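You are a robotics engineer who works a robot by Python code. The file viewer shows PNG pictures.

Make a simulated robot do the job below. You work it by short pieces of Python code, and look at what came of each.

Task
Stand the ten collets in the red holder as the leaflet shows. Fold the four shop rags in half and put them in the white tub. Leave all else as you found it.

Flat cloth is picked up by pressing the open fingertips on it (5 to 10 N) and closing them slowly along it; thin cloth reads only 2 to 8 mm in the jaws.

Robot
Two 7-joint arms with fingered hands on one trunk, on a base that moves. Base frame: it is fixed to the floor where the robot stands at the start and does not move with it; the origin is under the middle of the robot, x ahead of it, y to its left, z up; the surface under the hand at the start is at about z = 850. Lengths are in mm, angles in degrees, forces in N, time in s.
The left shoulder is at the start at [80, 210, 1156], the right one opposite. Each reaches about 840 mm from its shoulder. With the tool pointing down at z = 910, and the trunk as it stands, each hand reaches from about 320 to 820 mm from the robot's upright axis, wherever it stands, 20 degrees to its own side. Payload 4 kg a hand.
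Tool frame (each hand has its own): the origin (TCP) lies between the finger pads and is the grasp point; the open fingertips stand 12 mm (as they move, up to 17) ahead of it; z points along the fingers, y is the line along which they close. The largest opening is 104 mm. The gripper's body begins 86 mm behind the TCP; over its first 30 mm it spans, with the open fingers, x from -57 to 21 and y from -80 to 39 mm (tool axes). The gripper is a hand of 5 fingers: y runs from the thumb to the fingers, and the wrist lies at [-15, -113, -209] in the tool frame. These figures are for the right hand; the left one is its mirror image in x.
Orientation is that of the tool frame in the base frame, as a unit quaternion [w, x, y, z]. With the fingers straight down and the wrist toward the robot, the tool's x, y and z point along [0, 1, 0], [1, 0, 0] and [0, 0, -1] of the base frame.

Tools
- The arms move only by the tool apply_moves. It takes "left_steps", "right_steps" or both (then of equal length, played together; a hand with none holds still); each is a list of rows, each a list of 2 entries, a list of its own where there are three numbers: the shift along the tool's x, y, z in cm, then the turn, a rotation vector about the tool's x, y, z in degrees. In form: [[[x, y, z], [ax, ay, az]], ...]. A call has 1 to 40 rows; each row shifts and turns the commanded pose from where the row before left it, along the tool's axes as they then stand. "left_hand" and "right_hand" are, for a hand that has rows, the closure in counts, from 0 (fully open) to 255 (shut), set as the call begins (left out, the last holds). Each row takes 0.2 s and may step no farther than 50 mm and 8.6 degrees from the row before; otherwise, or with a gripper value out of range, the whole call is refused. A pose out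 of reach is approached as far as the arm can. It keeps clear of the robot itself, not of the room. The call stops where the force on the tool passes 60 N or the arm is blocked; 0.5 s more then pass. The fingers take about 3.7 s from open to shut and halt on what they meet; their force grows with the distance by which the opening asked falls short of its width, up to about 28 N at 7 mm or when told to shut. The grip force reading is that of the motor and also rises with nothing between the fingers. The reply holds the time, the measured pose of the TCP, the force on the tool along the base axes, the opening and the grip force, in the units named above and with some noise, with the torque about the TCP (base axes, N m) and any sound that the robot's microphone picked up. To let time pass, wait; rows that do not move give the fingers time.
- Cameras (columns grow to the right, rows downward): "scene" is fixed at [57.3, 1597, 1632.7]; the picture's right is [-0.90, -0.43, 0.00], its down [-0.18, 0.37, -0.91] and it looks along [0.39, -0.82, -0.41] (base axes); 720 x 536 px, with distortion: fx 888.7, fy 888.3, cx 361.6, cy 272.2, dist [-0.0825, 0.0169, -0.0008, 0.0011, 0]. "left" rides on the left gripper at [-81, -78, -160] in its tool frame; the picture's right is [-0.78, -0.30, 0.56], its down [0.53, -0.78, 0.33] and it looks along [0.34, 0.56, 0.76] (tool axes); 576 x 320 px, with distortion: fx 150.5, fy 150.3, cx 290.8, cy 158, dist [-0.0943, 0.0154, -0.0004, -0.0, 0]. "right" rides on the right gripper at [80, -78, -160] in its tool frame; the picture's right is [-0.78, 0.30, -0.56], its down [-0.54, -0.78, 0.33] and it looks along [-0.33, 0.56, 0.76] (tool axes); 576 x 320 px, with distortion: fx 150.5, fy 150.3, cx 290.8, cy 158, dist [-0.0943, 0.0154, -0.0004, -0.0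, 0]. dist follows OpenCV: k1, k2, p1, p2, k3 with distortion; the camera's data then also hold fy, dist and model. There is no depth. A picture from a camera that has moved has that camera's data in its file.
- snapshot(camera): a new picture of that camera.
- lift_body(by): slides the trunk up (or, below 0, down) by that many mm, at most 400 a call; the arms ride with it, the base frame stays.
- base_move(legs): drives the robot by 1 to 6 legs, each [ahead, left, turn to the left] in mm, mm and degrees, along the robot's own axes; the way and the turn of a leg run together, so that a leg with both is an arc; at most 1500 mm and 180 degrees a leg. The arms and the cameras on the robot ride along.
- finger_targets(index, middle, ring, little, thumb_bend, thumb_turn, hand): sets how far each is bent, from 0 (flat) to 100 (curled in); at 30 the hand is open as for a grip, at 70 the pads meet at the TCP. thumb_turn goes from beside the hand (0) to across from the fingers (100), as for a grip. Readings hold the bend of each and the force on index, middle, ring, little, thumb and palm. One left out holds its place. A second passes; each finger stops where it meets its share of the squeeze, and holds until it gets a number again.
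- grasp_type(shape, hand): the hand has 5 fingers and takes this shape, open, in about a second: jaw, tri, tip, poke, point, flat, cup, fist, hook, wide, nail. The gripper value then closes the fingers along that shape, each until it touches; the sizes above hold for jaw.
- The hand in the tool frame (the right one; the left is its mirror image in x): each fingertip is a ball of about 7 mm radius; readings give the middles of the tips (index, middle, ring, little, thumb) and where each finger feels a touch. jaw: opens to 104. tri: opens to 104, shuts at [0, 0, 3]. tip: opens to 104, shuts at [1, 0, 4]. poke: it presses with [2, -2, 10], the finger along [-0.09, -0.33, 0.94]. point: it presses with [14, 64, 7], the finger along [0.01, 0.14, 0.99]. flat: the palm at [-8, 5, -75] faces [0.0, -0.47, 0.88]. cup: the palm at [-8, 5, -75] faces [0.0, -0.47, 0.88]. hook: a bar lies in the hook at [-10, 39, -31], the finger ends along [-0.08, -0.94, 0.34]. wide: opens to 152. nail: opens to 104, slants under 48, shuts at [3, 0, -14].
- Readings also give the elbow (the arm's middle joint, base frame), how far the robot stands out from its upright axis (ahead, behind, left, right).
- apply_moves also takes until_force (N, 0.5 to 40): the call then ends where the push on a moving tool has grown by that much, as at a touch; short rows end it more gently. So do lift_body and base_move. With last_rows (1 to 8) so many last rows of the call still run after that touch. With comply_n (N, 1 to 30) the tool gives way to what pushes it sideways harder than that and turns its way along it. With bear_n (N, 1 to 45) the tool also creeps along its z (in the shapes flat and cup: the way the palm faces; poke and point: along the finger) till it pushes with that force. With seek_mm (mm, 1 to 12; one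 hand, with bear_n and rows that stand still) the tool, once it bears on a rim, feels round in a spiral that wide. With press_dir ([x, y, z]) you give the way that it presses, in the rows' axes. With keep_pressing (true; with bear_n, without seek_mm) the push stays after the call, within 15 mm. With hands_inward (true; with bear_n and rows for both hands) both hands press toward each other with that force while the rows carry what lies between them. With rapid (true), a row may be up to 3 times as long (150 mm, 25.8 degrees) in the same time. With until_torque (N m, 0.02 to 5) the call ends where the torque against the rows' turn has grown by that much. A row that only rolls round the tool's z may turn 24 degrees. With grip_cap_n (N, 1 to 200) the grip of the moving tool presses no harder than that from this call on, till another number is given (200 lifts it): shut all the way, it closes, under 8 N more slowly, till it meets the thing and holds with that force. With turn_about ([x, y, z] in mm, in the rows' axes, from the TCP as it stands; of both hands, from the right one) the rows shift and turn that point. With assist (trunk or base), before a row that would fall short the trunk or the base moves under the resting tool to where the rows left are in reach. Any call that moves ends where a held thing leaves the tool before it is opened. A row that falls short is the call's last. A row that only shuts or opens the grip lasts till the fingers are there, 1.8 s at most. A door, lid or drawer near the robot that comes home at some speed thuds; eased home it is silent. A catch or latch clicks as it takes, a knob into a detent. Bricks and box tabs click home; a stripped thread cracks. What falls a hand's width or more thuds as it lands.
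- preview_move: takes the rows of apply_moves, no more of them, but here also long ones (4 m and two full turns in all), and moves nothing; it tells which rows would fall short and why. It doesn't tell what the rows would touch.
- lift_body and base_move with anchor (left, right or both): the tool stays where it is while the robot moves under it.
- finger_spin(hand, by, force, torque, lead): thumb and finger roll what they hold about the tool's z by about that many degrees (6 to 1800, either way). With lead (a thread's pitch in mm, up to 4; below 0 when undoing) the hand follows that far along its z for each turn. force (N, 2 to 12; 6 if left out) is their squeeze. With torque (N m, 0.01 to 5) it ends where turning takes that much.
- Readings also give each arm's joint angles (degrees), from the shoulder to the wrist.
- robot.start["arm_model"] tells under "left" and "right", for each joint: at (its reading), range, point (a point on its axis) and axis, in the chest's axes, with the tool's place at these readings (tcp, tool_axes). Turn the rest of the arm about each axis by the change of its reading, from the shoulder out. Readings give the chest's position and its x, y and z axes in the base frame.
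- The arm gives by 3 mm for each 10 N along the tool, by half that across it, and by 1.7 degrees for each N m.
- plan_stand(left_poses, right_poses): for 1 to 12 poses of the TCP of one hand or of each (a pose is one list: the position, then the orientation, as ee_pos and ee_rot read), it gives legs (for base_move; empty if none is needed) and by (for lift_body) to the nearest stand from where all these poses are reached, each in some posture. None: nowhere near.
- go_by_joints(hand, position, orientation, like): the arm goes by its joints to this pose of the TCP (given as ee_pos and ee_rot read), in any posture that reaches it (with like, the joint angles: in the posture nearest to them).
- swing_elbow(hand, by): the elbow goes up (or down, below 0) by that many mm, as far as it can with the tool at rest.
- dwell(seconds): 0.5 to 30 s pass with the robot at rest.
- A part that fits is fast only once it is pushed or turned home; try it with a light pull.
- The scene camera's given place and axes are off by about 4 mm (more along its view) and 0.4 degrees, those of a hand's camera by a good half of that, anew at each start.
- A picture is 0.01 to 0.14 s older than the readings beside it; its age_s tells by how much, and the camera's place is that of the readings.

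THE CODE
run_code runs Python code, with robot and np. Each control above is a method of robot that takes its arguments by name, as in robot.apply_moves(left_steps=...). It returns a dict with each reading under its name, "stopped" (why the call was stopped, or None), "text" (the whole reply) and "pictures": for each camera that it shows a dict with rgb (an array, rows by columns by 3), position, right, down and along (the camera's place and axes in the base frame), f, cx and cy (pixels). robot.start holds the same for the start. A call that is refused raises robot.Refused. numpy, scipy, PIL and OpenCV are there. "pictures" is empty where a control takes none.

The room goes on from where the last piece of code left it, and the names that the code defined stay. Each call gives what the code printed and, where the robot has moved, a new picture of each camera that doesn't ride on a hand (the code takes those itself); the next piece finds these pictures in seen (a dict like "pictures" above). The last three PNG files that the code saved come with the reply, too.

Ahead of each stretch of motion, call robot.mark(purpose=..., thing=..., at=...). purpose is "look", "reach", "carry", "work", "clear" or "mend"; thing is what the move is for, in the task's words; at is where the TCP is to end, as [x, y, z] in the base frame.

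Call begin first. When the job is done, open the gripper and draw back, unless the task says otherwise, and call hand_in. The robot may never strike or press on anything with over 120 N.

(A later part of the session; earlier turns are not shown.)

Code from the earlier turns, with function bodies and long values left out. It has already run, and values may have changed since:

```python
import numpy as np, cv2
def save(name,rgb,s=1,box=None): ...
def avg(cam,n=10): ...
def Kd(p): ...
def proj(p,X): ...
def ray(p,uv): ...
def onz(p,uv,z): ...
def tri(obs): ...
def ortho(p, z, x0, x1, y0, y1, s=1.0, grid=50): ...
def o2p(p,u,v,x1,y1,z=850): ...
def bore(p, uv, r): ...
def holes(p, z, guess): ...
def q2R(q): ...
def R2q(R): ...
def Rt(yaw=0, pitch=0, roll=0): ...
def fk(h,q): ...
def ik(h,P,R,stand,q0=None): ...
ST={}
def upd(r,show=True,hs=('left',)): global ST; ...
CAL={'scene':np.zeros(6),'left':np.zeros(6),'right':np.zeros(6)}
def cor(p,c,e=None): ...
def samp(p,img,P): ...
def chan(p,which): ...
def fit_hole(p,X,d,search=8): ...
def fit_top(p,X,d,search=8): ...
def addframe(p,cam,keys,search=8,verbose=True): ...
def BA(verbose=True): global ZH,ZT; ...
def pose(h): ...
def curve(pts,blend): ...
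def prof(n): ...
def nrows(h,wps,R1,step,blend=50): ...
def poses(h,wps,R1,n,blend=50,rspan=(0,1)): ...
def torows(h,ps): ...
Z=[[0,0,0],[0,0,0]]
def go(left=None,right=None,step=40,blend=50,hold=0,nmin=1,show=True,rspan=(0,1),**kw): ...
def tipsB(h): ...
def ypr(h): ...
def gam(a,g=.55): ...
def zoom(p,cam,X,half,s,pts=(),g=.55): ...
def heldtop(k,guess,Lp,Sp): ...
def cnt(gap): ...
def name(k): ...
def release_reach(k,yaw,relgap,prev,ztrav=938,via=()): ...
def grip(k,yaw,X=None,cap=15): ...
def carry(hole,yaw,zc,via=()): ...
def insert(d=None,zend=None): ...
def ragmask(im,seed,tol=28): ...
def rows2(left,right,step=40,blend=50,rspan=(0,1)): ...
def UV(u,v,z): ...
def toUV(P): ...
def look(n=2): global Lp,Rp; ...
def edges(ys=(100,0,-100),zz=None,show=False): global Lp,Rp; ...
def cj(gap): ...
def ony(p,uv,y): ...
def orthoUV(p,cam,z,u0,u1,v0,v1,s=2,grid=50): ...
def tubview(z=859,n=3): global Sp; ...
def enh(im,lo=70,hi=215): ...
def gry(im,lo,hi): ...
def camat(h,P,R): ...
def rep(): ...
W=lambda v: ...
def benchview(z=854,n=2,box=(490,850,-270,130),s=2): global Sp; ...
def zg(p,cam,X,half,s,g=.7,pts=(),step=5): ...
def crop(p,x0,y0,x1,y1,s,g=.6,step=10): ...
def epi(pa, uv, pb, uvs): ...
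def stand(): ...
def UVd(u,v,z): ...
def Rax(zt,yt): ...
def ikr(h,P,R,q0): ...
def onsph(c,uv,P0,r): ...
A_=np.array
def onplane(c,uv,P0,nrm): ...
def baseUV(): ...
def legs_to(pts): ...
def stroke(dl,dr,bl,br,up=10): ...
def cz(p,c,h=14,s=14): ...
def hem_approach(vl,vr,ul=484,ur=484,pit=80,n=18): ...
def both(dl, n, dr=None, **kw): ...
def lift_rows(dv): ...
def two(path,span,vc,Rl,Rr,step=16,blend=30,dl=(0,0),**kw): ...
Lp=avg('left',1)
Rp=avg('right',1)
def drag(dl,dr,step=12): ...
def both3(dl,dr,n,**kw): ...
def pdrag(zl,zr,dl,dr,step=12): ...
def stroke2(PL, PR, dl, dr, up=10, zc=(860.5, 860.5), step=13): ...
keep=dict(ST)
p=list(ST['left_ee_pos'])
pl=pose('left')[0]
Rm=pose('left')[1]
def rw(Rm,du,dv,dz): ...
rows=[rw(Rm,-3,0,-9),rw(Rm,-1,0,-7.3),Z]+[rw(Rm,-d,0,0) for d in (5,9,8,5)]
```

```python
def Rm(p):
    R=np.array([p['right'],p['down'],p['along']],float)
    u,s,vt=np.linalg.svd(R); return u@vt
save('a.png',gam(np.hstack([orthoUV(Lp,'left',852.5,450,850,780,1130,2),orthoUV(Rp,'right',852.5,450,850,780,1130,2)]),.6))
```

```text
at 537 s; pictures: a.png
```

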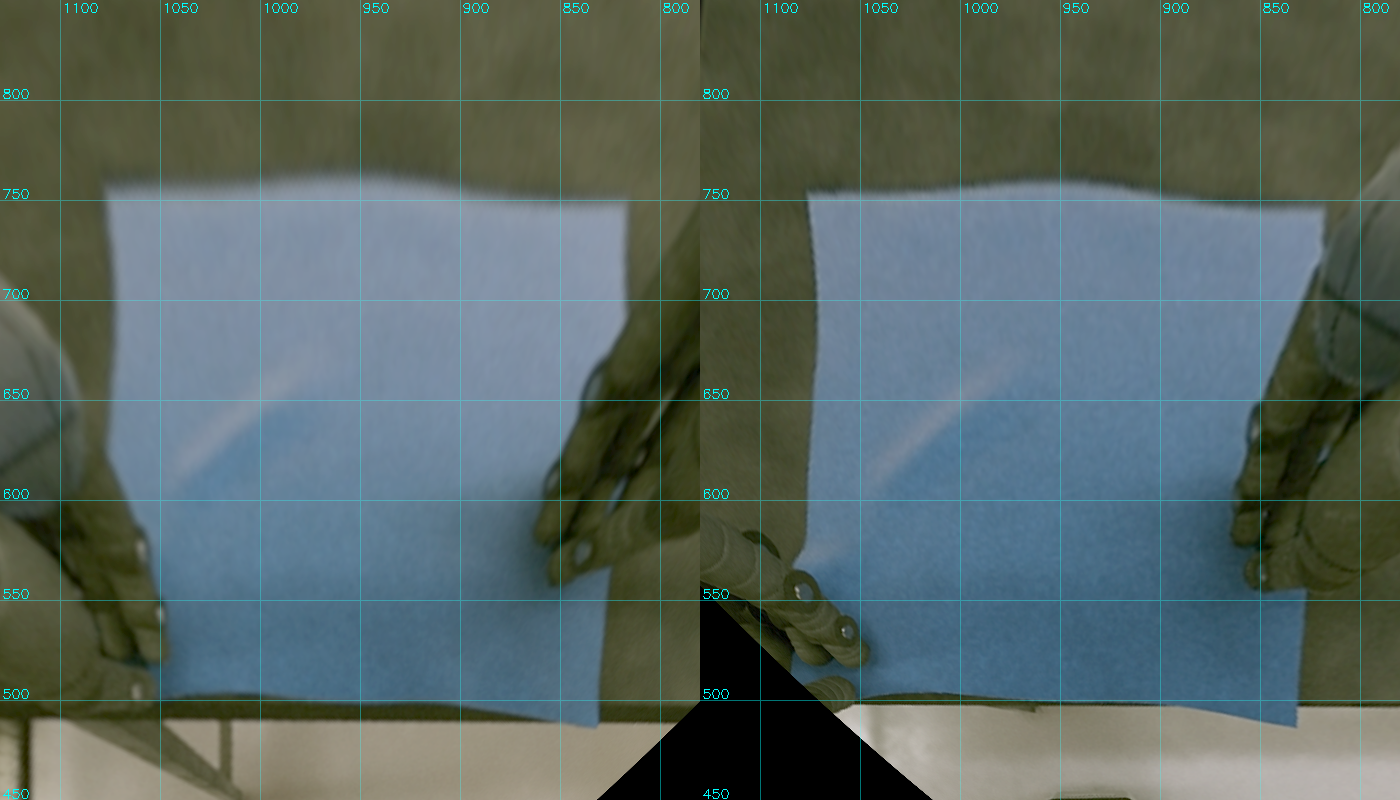

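```python
robot.mark(purpose='work',thing='blue shop rag',at=UV(515,1053,861).tolist())
RL_,RR_=pose('left')[1],pose('right')[1]
Lr=[rw(RL_,2,0,9),rw(RL_,17,-1,3),rw(RL_,18,-1,-2),rw(RL_,3,0,-10),Z]+[rw(RL_,-38*k,0,0) for k in np.diff(np.r_[0,prof(5)])]
Rr_=[Z]*5+[rw(RR_,-21*k,0,0) for k in np.diff(np.r_[0,prof(5)])]
r=upd(robot.apply_moves(left_steps=Lr,right_steps=Rr_),hs=('left','right'))
print(toUV(pose('left')[0]),toUV(pose('right')[0]))
look(3)
save('l.png',np.vstack([gam(Lp['rgb'],.55),gam(Rp['rgb'],.55)]),2)
save('a.png',gam(np.hstack([orthoUV(Lp,'left',852.5,450,850,780,1130,2),orthoUV(Rp,'right',852.5,450,850,780,1130,2)]),.6))
```

```text
t=539.3 stop=None | left p=[384.1, 1108.7, 862.6] F=[2.4, -0.4, 4.1] gap=5.0 gf=0.1 ff=[0.1, 0.0, 0.0, 0.0, 0.0, 0.1] | right p=[443.9, 914.9, 862.4] F=[0.5, -0.8, 1.8] gap=5.0 gf=0.1 ff=[0.1, 0.1, 0.0, 0.1, 0.0, 0.1]
[ 516.35351788 1053.62590352  862.6       ] [552.08949899 853.9826726  862.4       ]
at 539 s; pictures: scene, l.png, a.png
```

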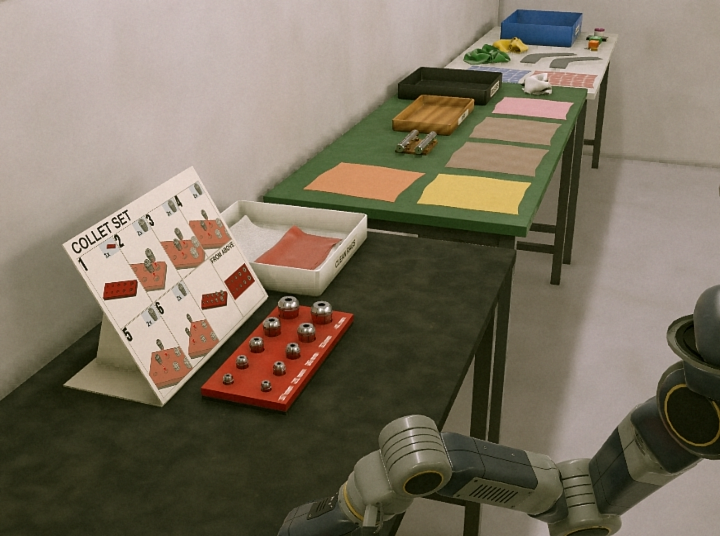

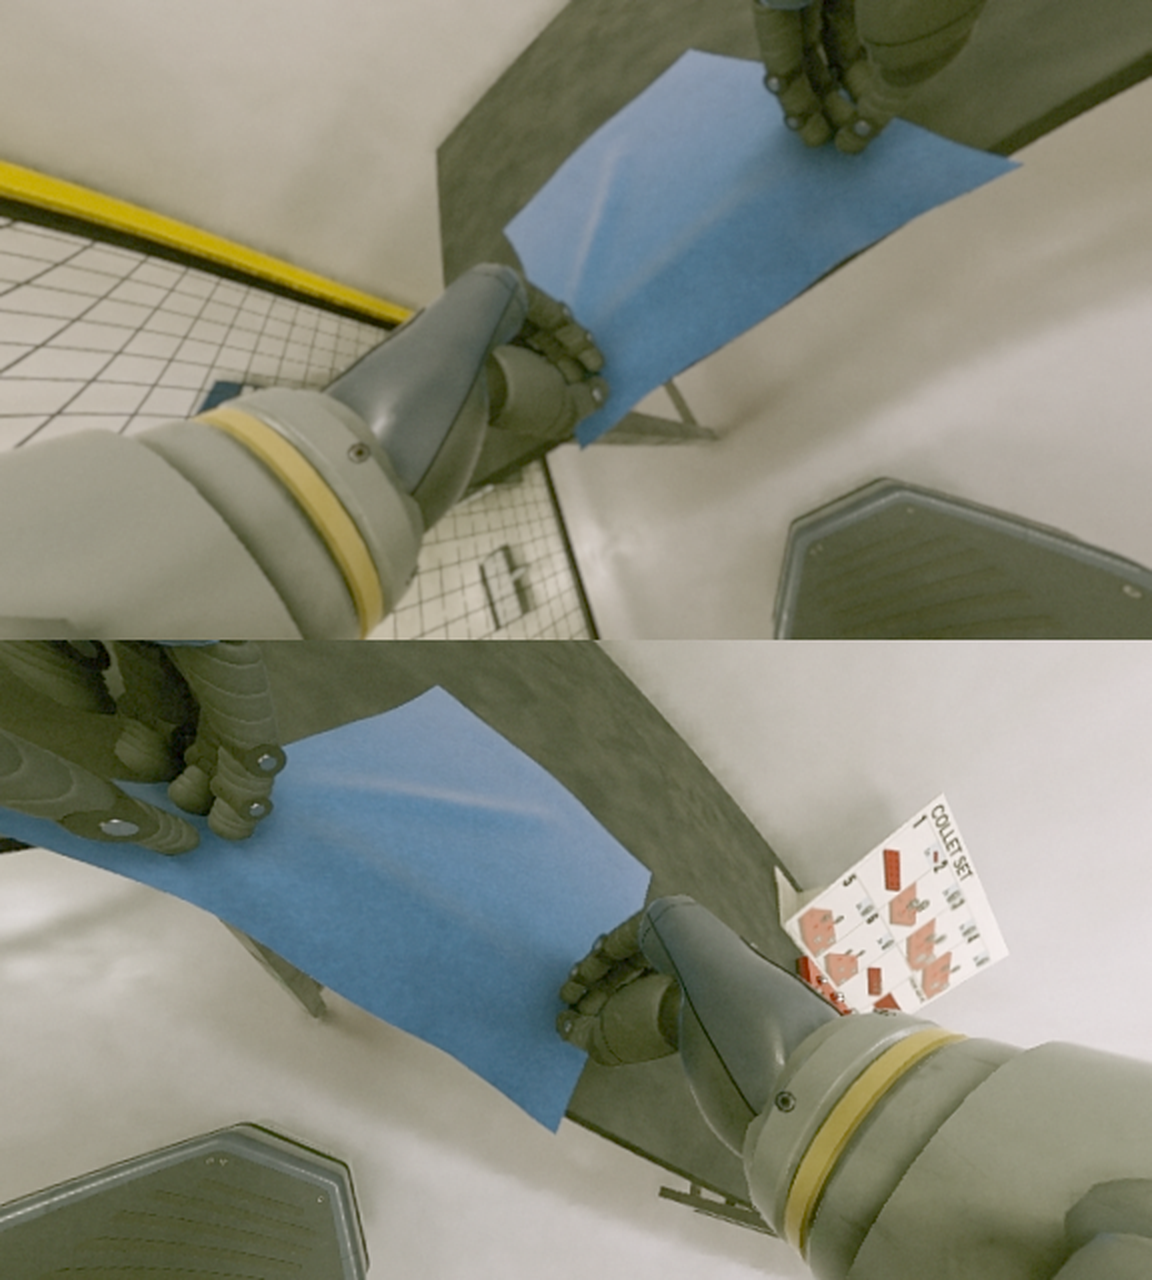

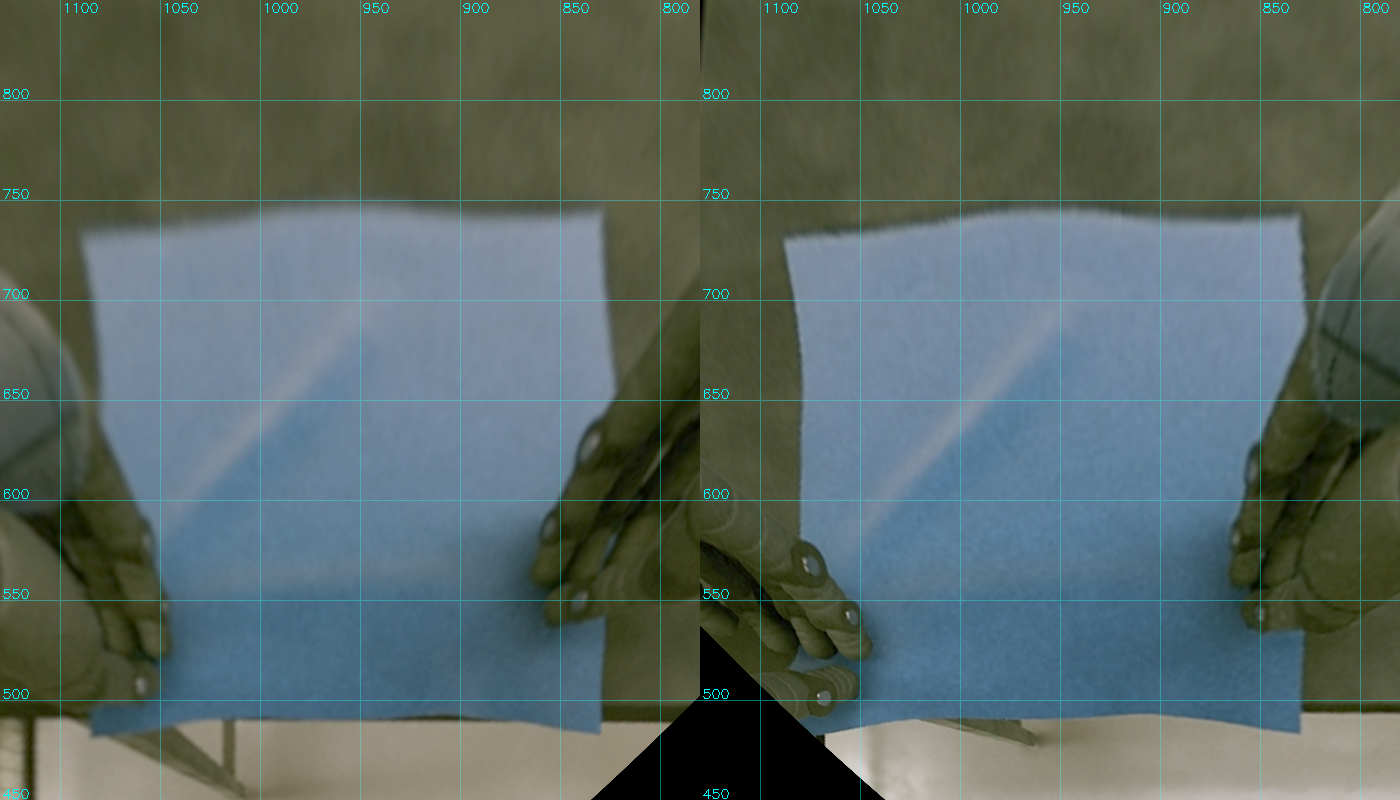

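```python
RL_,RR_=pose('left')[1],pose('right')[1]
Lr=[rw(RL_,3,0,9),rw(RL_,16,0,0),rw(RL_,2,0,-11),Z]+[rw(RL_,-19*k,0,0) for k in np.diff(np.r_[0,prof(4)])]
Rr_=[Z,Z,rw(RR_,0,0,-2),Z]+[rw(RR_,-18*k,0,0) for k in np.diff(np.r_[0,prof(4)])]
r=upd(robot.apply_moves(left_steps=Lr,right_steps=Rr_),hs=('left','right'))
print(toUV(pose('left')[0]),toUV(pose('right')[0]))
look(3)
save('l.png',np.vstack([gam(Lp['rgb'],.55),gam(Rp['rgb'],.55)]),2)
save('a.png',gam(np.hstack([orthoUV(Lp,'left',852.5,450,850,780,1130,2),orthoUV(Rp,'right',852.5,450,850,780,1130,2)]),.6))
```

```text
t=541.4 stop=None | left p=[386.8, 1109.1, 862.9] F=[3.1, -1.4, 10.0] gap=2.9 gf=0.0 ff=[0.1, 0.1, 0.0, 0.0, 0.4, 0.1] | right p=[425.7, 911.8, 862.2] F=[0.2, 0.4, 4.8] gap=4.3 gf=0.1 ff=[0.0, 0.0, 0.0, 0.0, 0.0, 0.1]
[ 519.08214023 1053.69387476  862.9       ] [533.64736407 853.12380158 862.2       ]
at 542 s; pictures: scene, l.png, a.png
```

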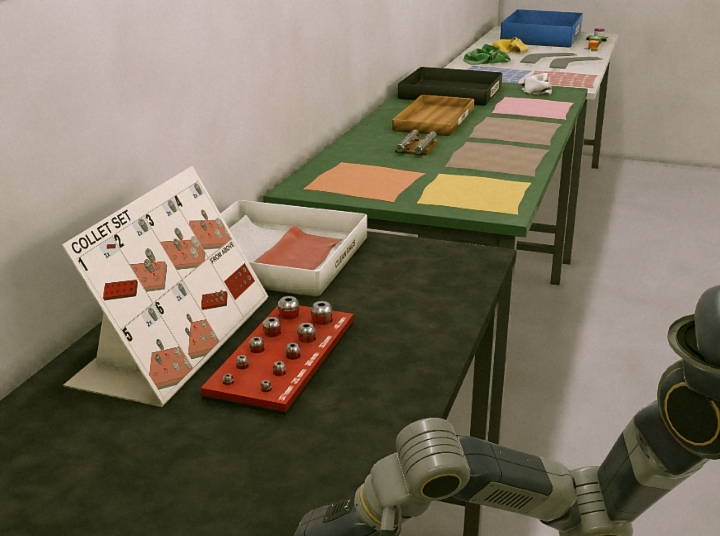

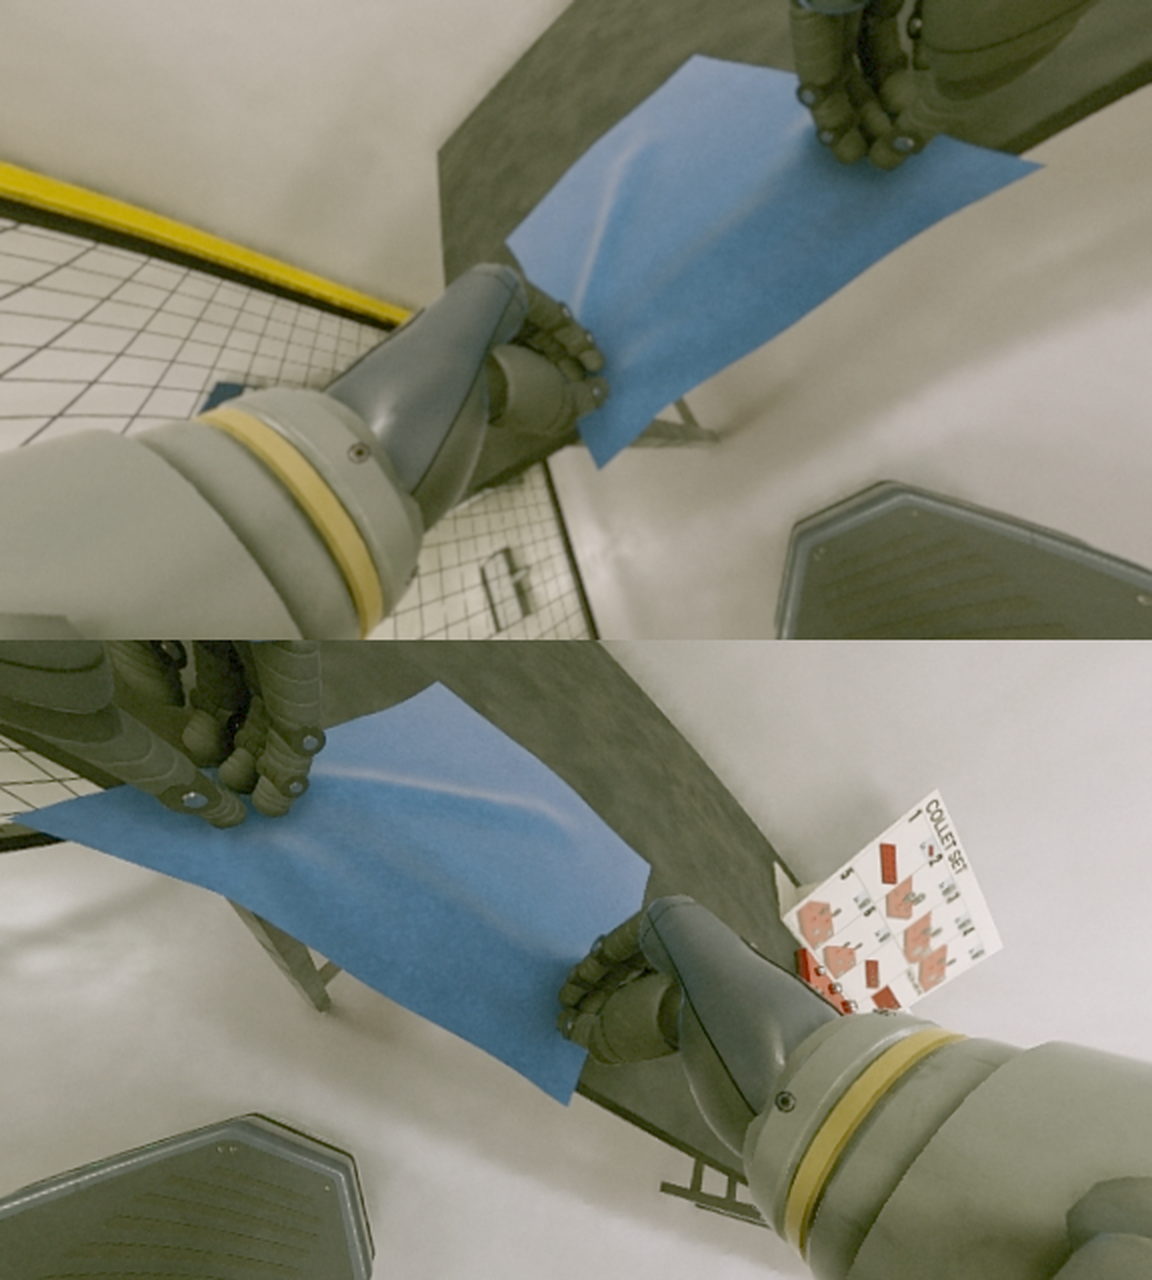

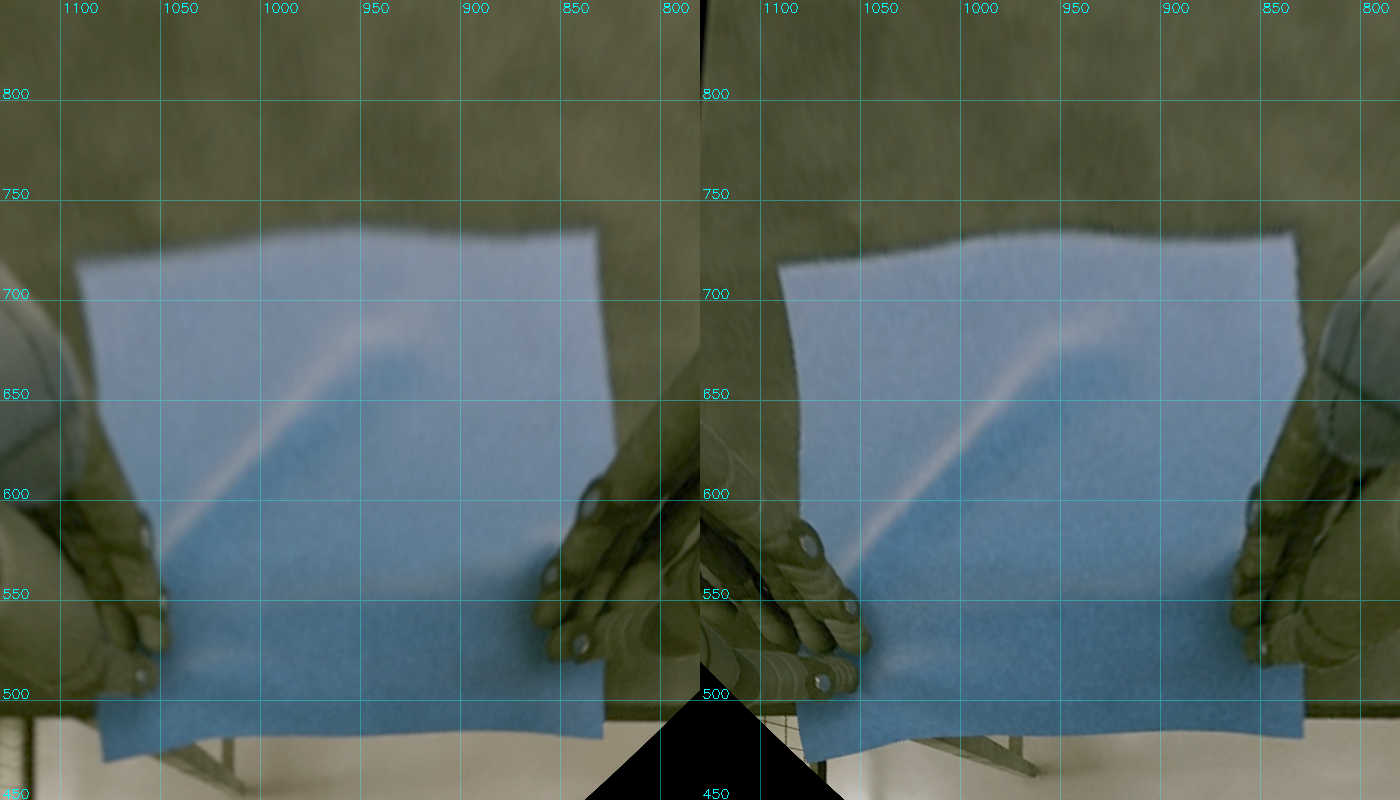

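```python
cl,cr=cor(Lp,CAL['left']),cor(Rp,CAL['right'])
save('c.png',np.vstack([np.hstack([cz(Lp,(299,234)),cz(Rp,(15,90))]),np.hstack([cz(Lp,(522,83)),cz(Rp,(284,233))])]))
for nm,a_,b_ in (('L',(299,234),(5.5,89.5)),('R',(522.5,82.5),(284,232.5))):
    X,e=tri([(cl,A_(a_)),(cr,A_(b_))]); X=toUV(X); print(nm,X.round(1),e,'overhang',np.hypot(498.7-X[0],852.5-X[2]).round(1))
```

```text
L [ 469.5 1079.7  848.5] [array([0.2, 0.3]), array([ 0.8, -0.4])] overhang 29.4
R [481.8 824.9 848.3] [array([-1.1, -0.2]), array([-0.1,  0.5])] overhang 17.4
at 542 s; pictures: c.png
```

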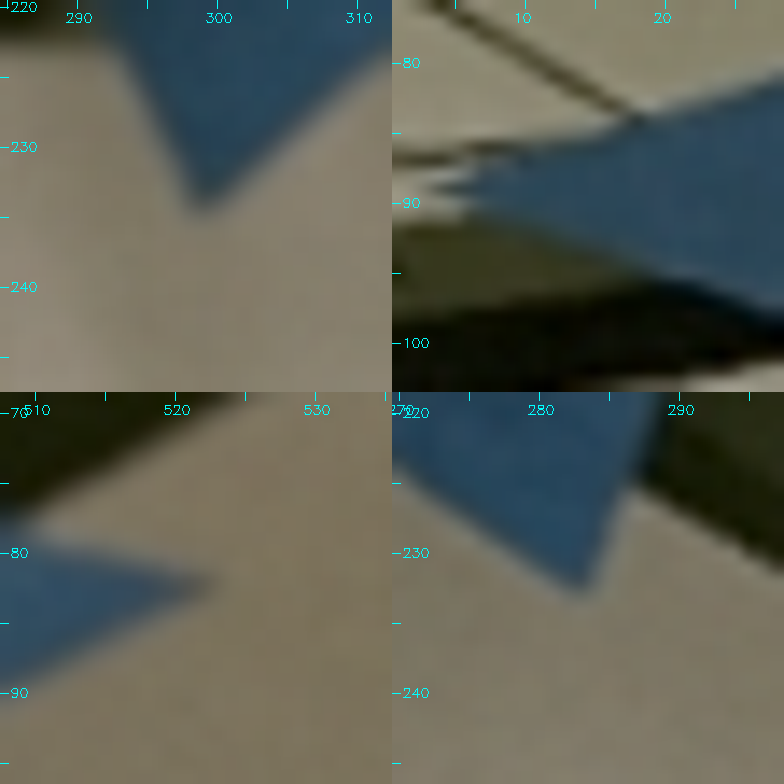

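```python
RL_,RR_=pose('left')[1],pose('right')[1]
Lr=[Z]+[rw(RL_,-3*k,0,0) for k in np.diff(np.r_[0,prof(4)])]
Rr_=[rw(RR_,0,0,-1.8)]+[rw(RR_,-15*k,0,0) for k in np.diff(np.r_[0,prof(4)])]
r=upd(robot.apply_moves(left_steps=Lr,right_steps=Rr_),hs=('left','right'))
print(toUV(pose('left')[0]),toUV(pose('right')[0]))
look(3)
save('l.png',np.vstack([gam(Lp['rgb'],.55),gam(Rp['rgb'],.55)]),2)
save('a.png',gam(np.hstack([orthoUV(Lp,'left',852.5,450,850,780,1130,2),orthoUV(Rp,'right',852.5,450,850,780,1130,2)]),.6))
```

```text
t=543.1 stop=None | left p=[384.4, 1108.9, 862.6] F=[4.1, -0.2, 8.4] gap=5.0 gf=0.1 ff=[0.0, 0.0, 0.1, 0.1, 0.0, 0.0] | right p=[411.9, 910.1, 862.8] F=[0.9, -0.1, 9.1] gap=3.6 gf=0.1 ff=[0.0, 0.0, 0.0, 0.1, 0.1, 0.0]
[ 516.67565559 1053.78785195  862.6       ] [519.74304929 853.11827006 862.8       ]
at 543 s; pictures: scene, l.png, a.png
```

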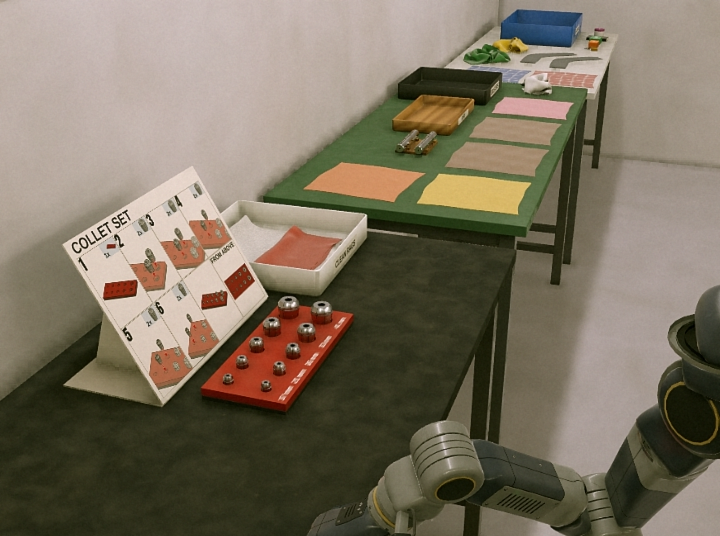

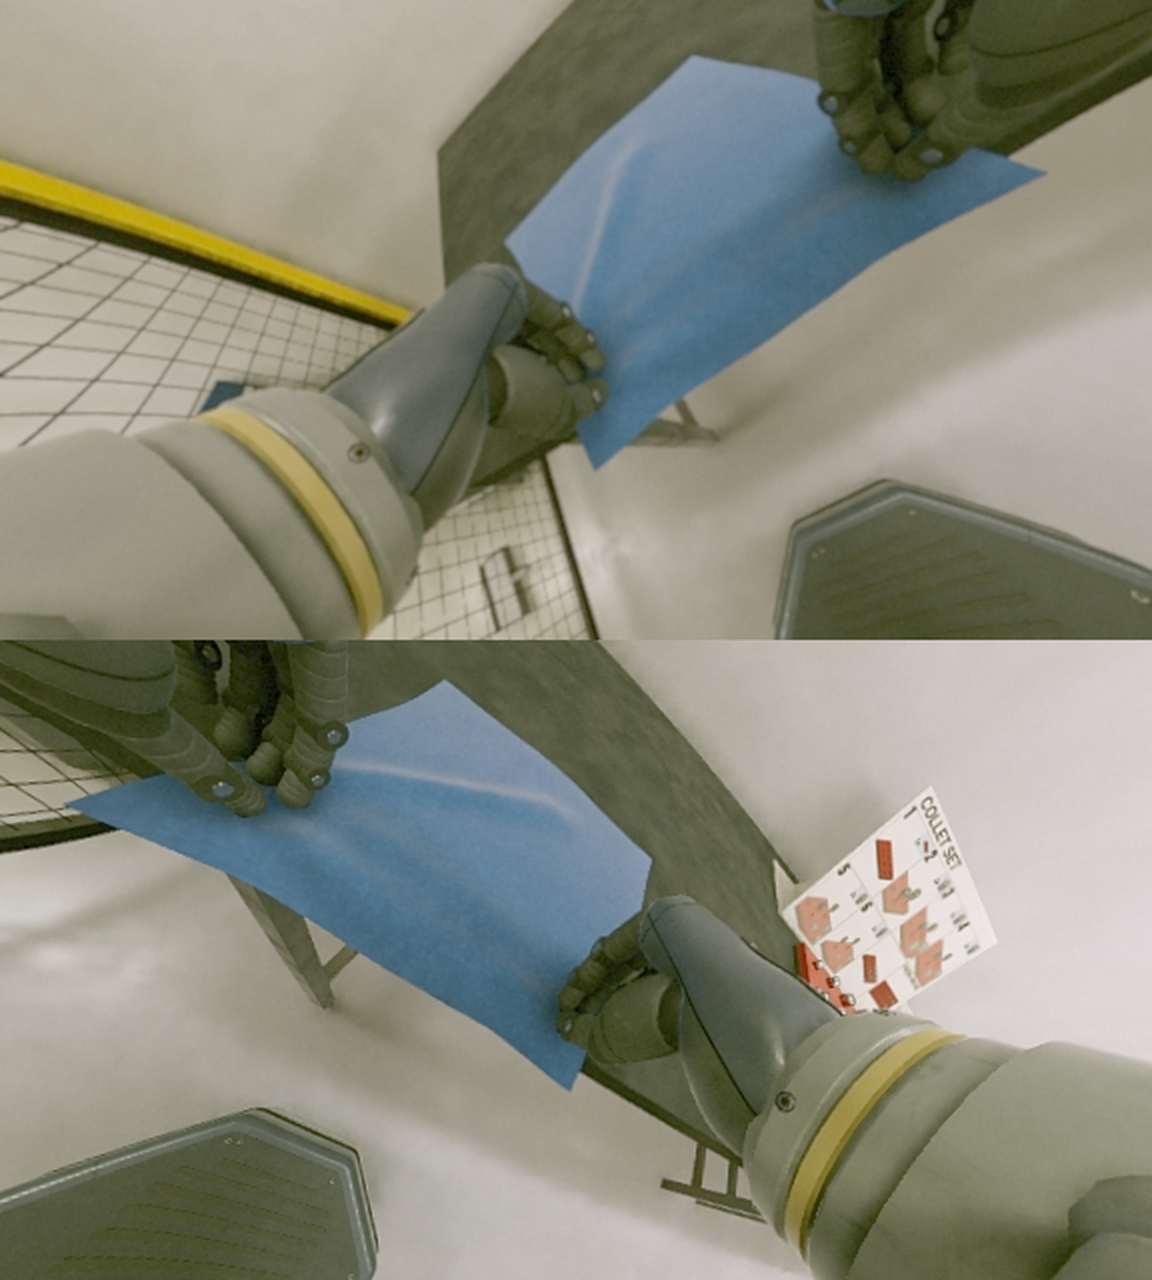

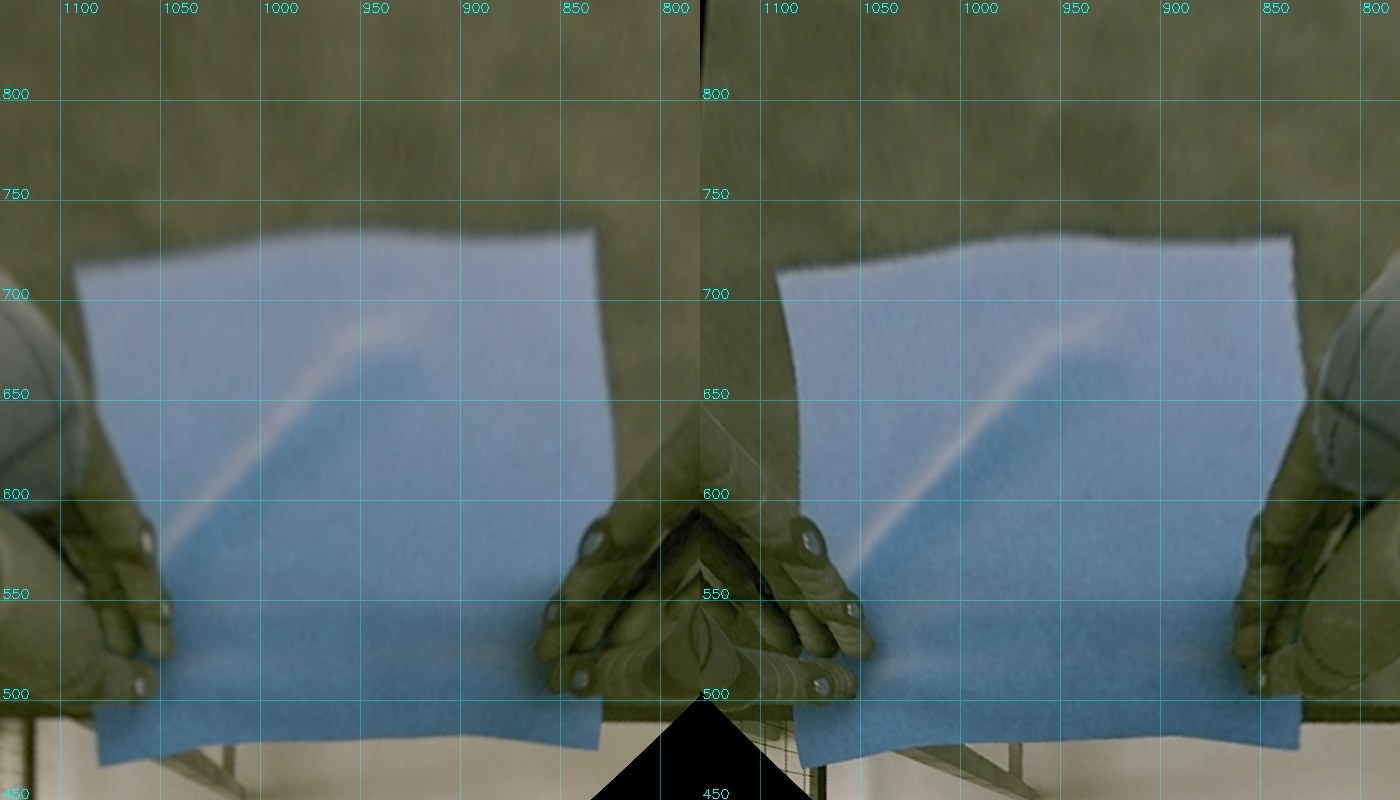

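```python
RL_,RR_=pose('left')[1],pose('right')[1]
Lr=[Z,Z,Z,rw(RL_,0,0,9),rw(RL_,-6,0,9)]
Rr_=[rw(RR_,-5,0,0),rw(RR_,-6,0,0),Z,rw(RR_,0,0,10),rw(RR_,0,0,9)]
r=upd(robot.apply_moves(left_steps=Lr,right_steps=Rr_),hs=('left','right'))
print(toUV(pose('left')[0]),toUV(pose('right')[0]))
look(3)
save('l.png',np.vstack([gam(Lp['rgb'],.55),gam(Rp['rgb'],.55)]),2)
save('a.png',gam(np.hstack([orthoUV(Lp,'left',852.5,450,850,780,1130,2),orthoUV(Rp,'right',852.5,450,850,780,1130,2)]),.6))
```

```text
t=545.2 stop=None | left p=[376.0, 1107.8, 876.7] F=[0.3, 1.4, 0.9] gap=4.3 gf=0.1 ff=[0.0, 0.0, 0.0, 0.0, 0.0, 0.0] | right p=[399.3, 909.2, 877.4] F=[0.4, -0.5, -0.2] gap=4.0 gf=0.1 ff=[0.1, 0.0, 0.0, 0.0, 0.1, 0.0]
[ 508.20421164 1053.71975367  876.7       ] [507.12728537 853.76053225 877.4       ]
at 545 s; pictures: scene, l.png, a.png
```

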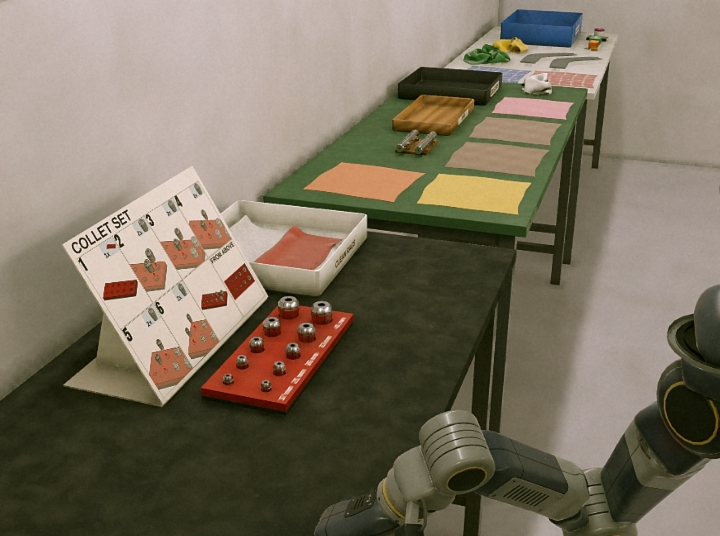

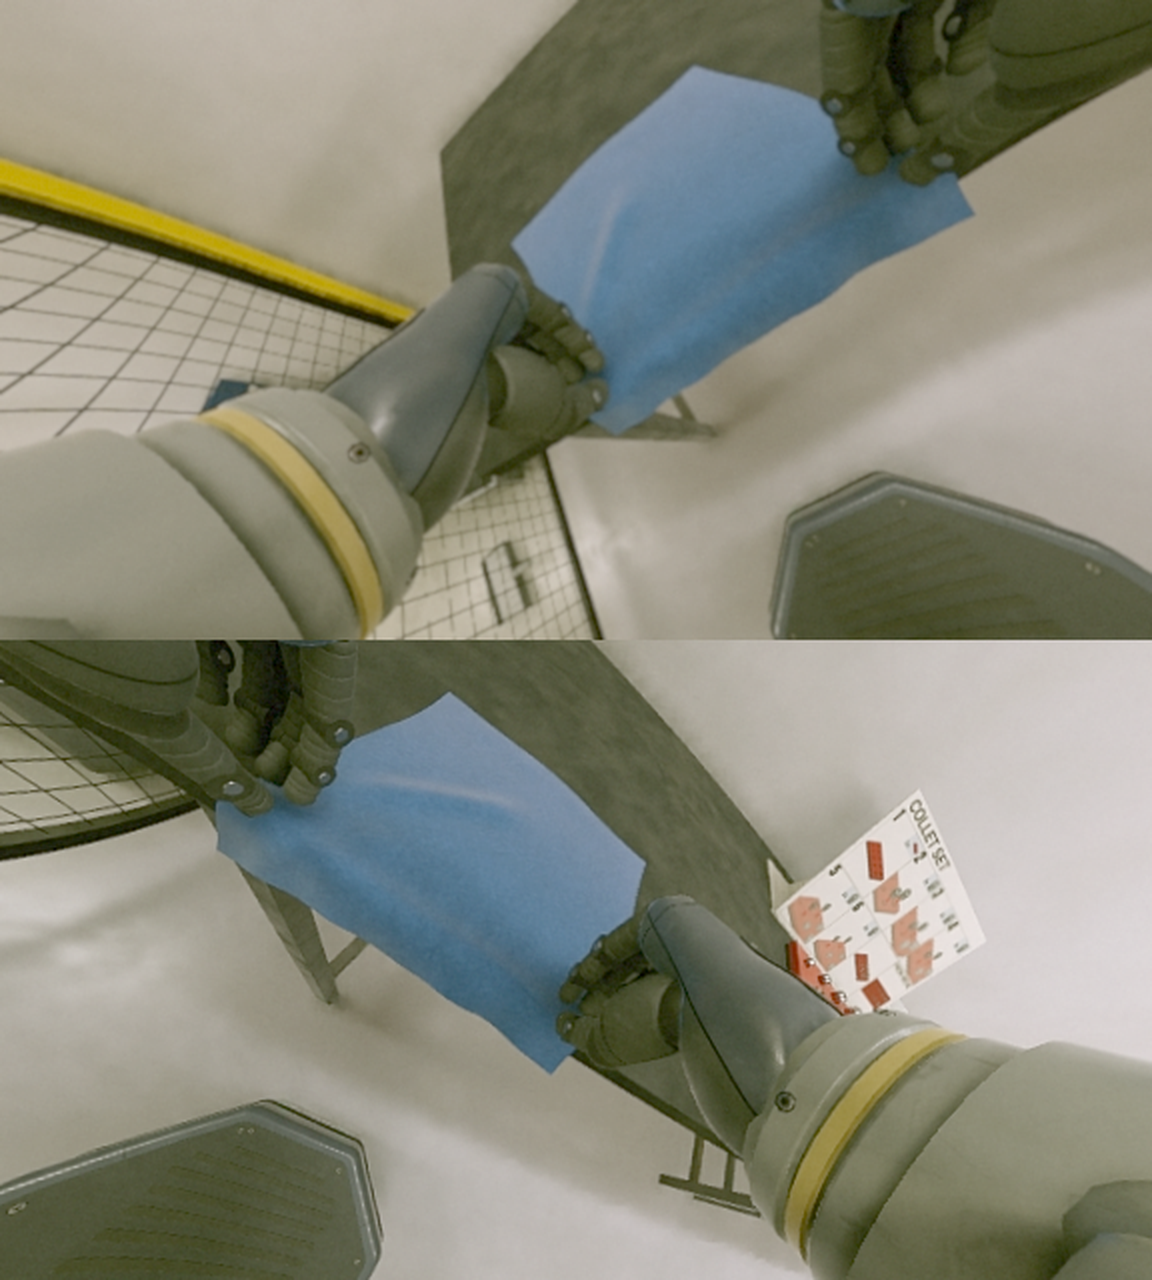

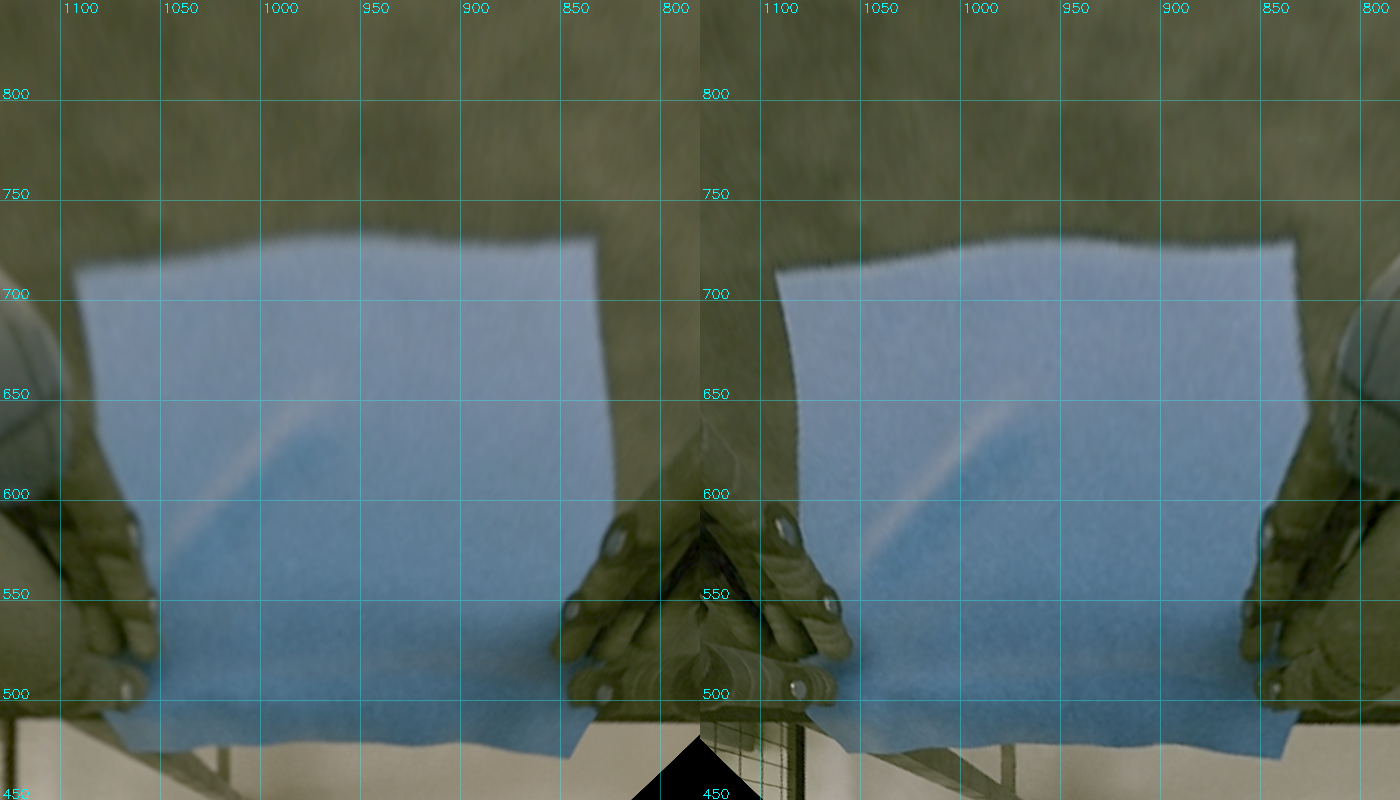

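```python
cl,cr=cor(Lp,CAL['left']),cor(Rp,CAL['right'])
for nm,a_,b_ in (('L',(308,216.5),(108.5,104)),('R',(487,107),(276.5,217))):
    X,e=tri([(cl,A_(a_)),(cr,A_(b_))]); X=toUV(X); print(nm,X.round(1),e,'overhang',np.hypot(498.7-X[0],852.5-X[2]).round(1))
robot.mark(purpose='reach',thing='blue shop rag',at=UV(484,1061,852).tolist())
legs=[[float(x) for x in l] for l in legs_to([(-95,958)])]; print(legs)
r=upd(robot.base_move(legs=legs),hs=('left','right'))
print(baseUV(),toUV(pose('left')[0]),toUV(pose('right')[0]))
look(3)
save('l.png',np.vstack([gam(Lp['rgb'],.55),gam(Rp['rgb'],.55)]),2)
```

```text
L [ 483.  1078.3  821. ] [array([0., 0.]), array([ 0., -0.])] overhang 35.2
R [478.  824.  823.9] [array([-0.5, -0.5]), array([-0.3,  0.4])] overhang 35.3
[[-146.6, -2.8, 0.0]]
t=547.3 stop=None | left p=[230.7, 1084.5, 876.9] F=[-0.6, 2.4, 2.9] gap=4.3 gf=0.2 ff=[0.0, 0.0, 0.0, 0.0, 0.1, 0.1] | right p=[254.5, 885.8, 876.5] F=[-0.2, -0.3, -0.4] gap=4.0 gf=0.1 ff=[0.1, 0.0, 0.1, 0.0, 0.1, 0.0]
(array([-97.43157874, 961.64185509]), 1.0999999999999996) [ 361.14770011 1048.30104393  876.9       ] [360.55485998 848.18163323 876.5       ]
at 547 s; pictures: scene, l.png
```

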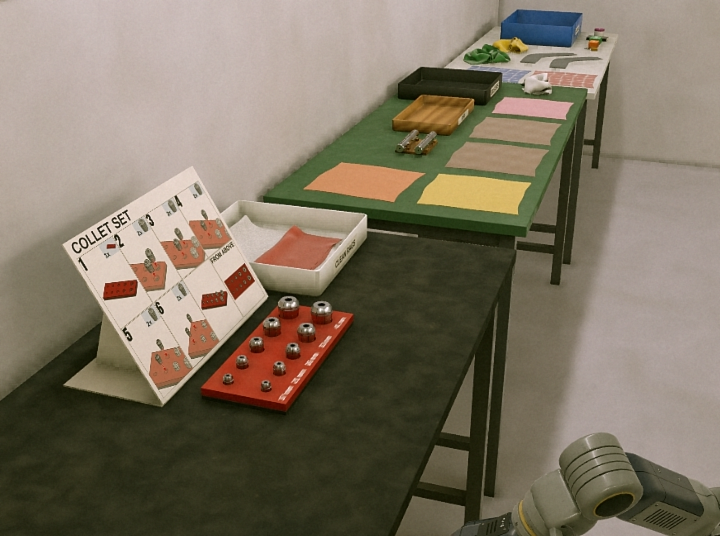

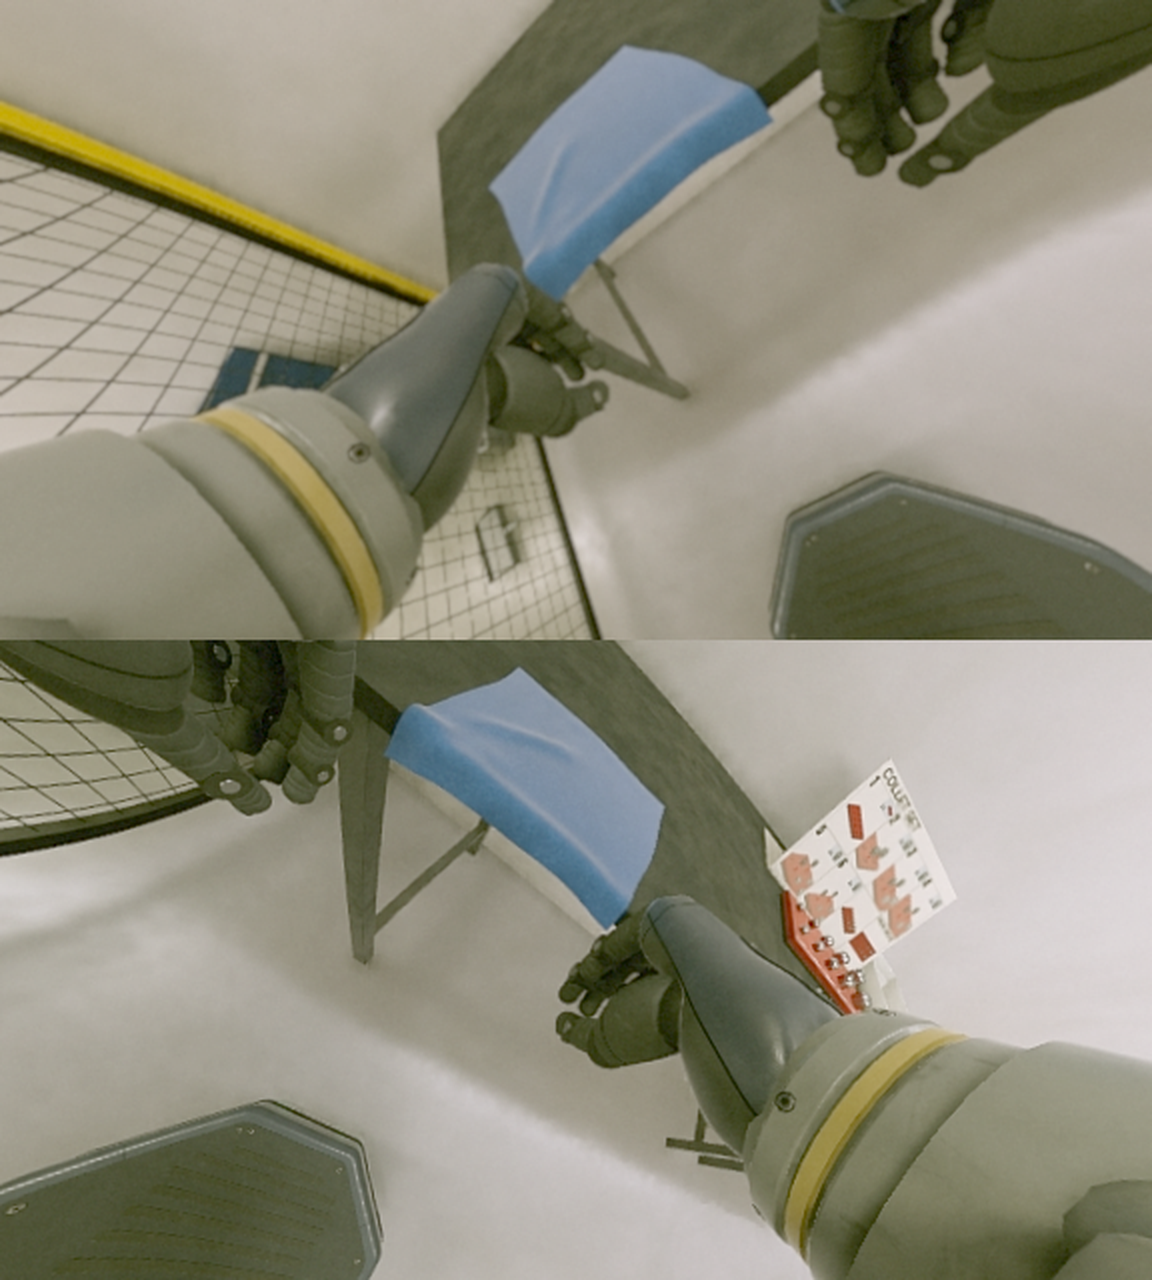

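```python
cl,cr=cor(Lp,CAL['left']),cor(Rp,CAL['right'])
for nm,a_,b_ in (('L',(280.5,151),(193,56.5)),('R',(386.5,60),(304,145))):
    X,e=tri([(cl,A_(a_)),(cr,A_(b_))]); X=toUV(X); print(nm,X.round(1),e)
a={}
for h,v,sg in(('left',1060,1),('right',844,-1)):
    a[h+'_steps']=torows(h,poses(h,[UV(425,v,868),UV(445,v,845),UV(478,v,844)],Rt(7-5*sg,80,0),17,20,(0,.8)))
print(max(np.linalg.norm(x[1]) for k in a for x in a[k]), max(np.linalg.norm(x[0]) for k in a for x in a[k]))
pv=robot.preview_move(**a); print(pv['text'][:700])
```

```text
L [ 460.7 1063.7  839.5] [array([-0.5, -0.9]), array([-0.9,  0.8])]
R [480.9 826.2 827.3] [array([-0.2, -0.3]), array([-0.2,  0.2])]
6.332676220208957 0.7996983556316719
every row is in reach
left fingertips at the last pose, as now bent (base frame): [[351.0, 1105.0, 853.0], [350.0, 1122.0, 853.0], [346.0, 1138.0, 854.0], [334.0, 1152.0, 857.0], [346.0, 1111.0, 834.0]]
right fingertips at the last pose, as now bent (base frame): [[375.0, 903.0, 853.0], [379.0, 886.0, 853.0], [379.0, 869.0, 854.0], [370.0, 853.0, 858.0], [372.0, 896.0, 834.0]]
at 547 s; pictures: scene
```

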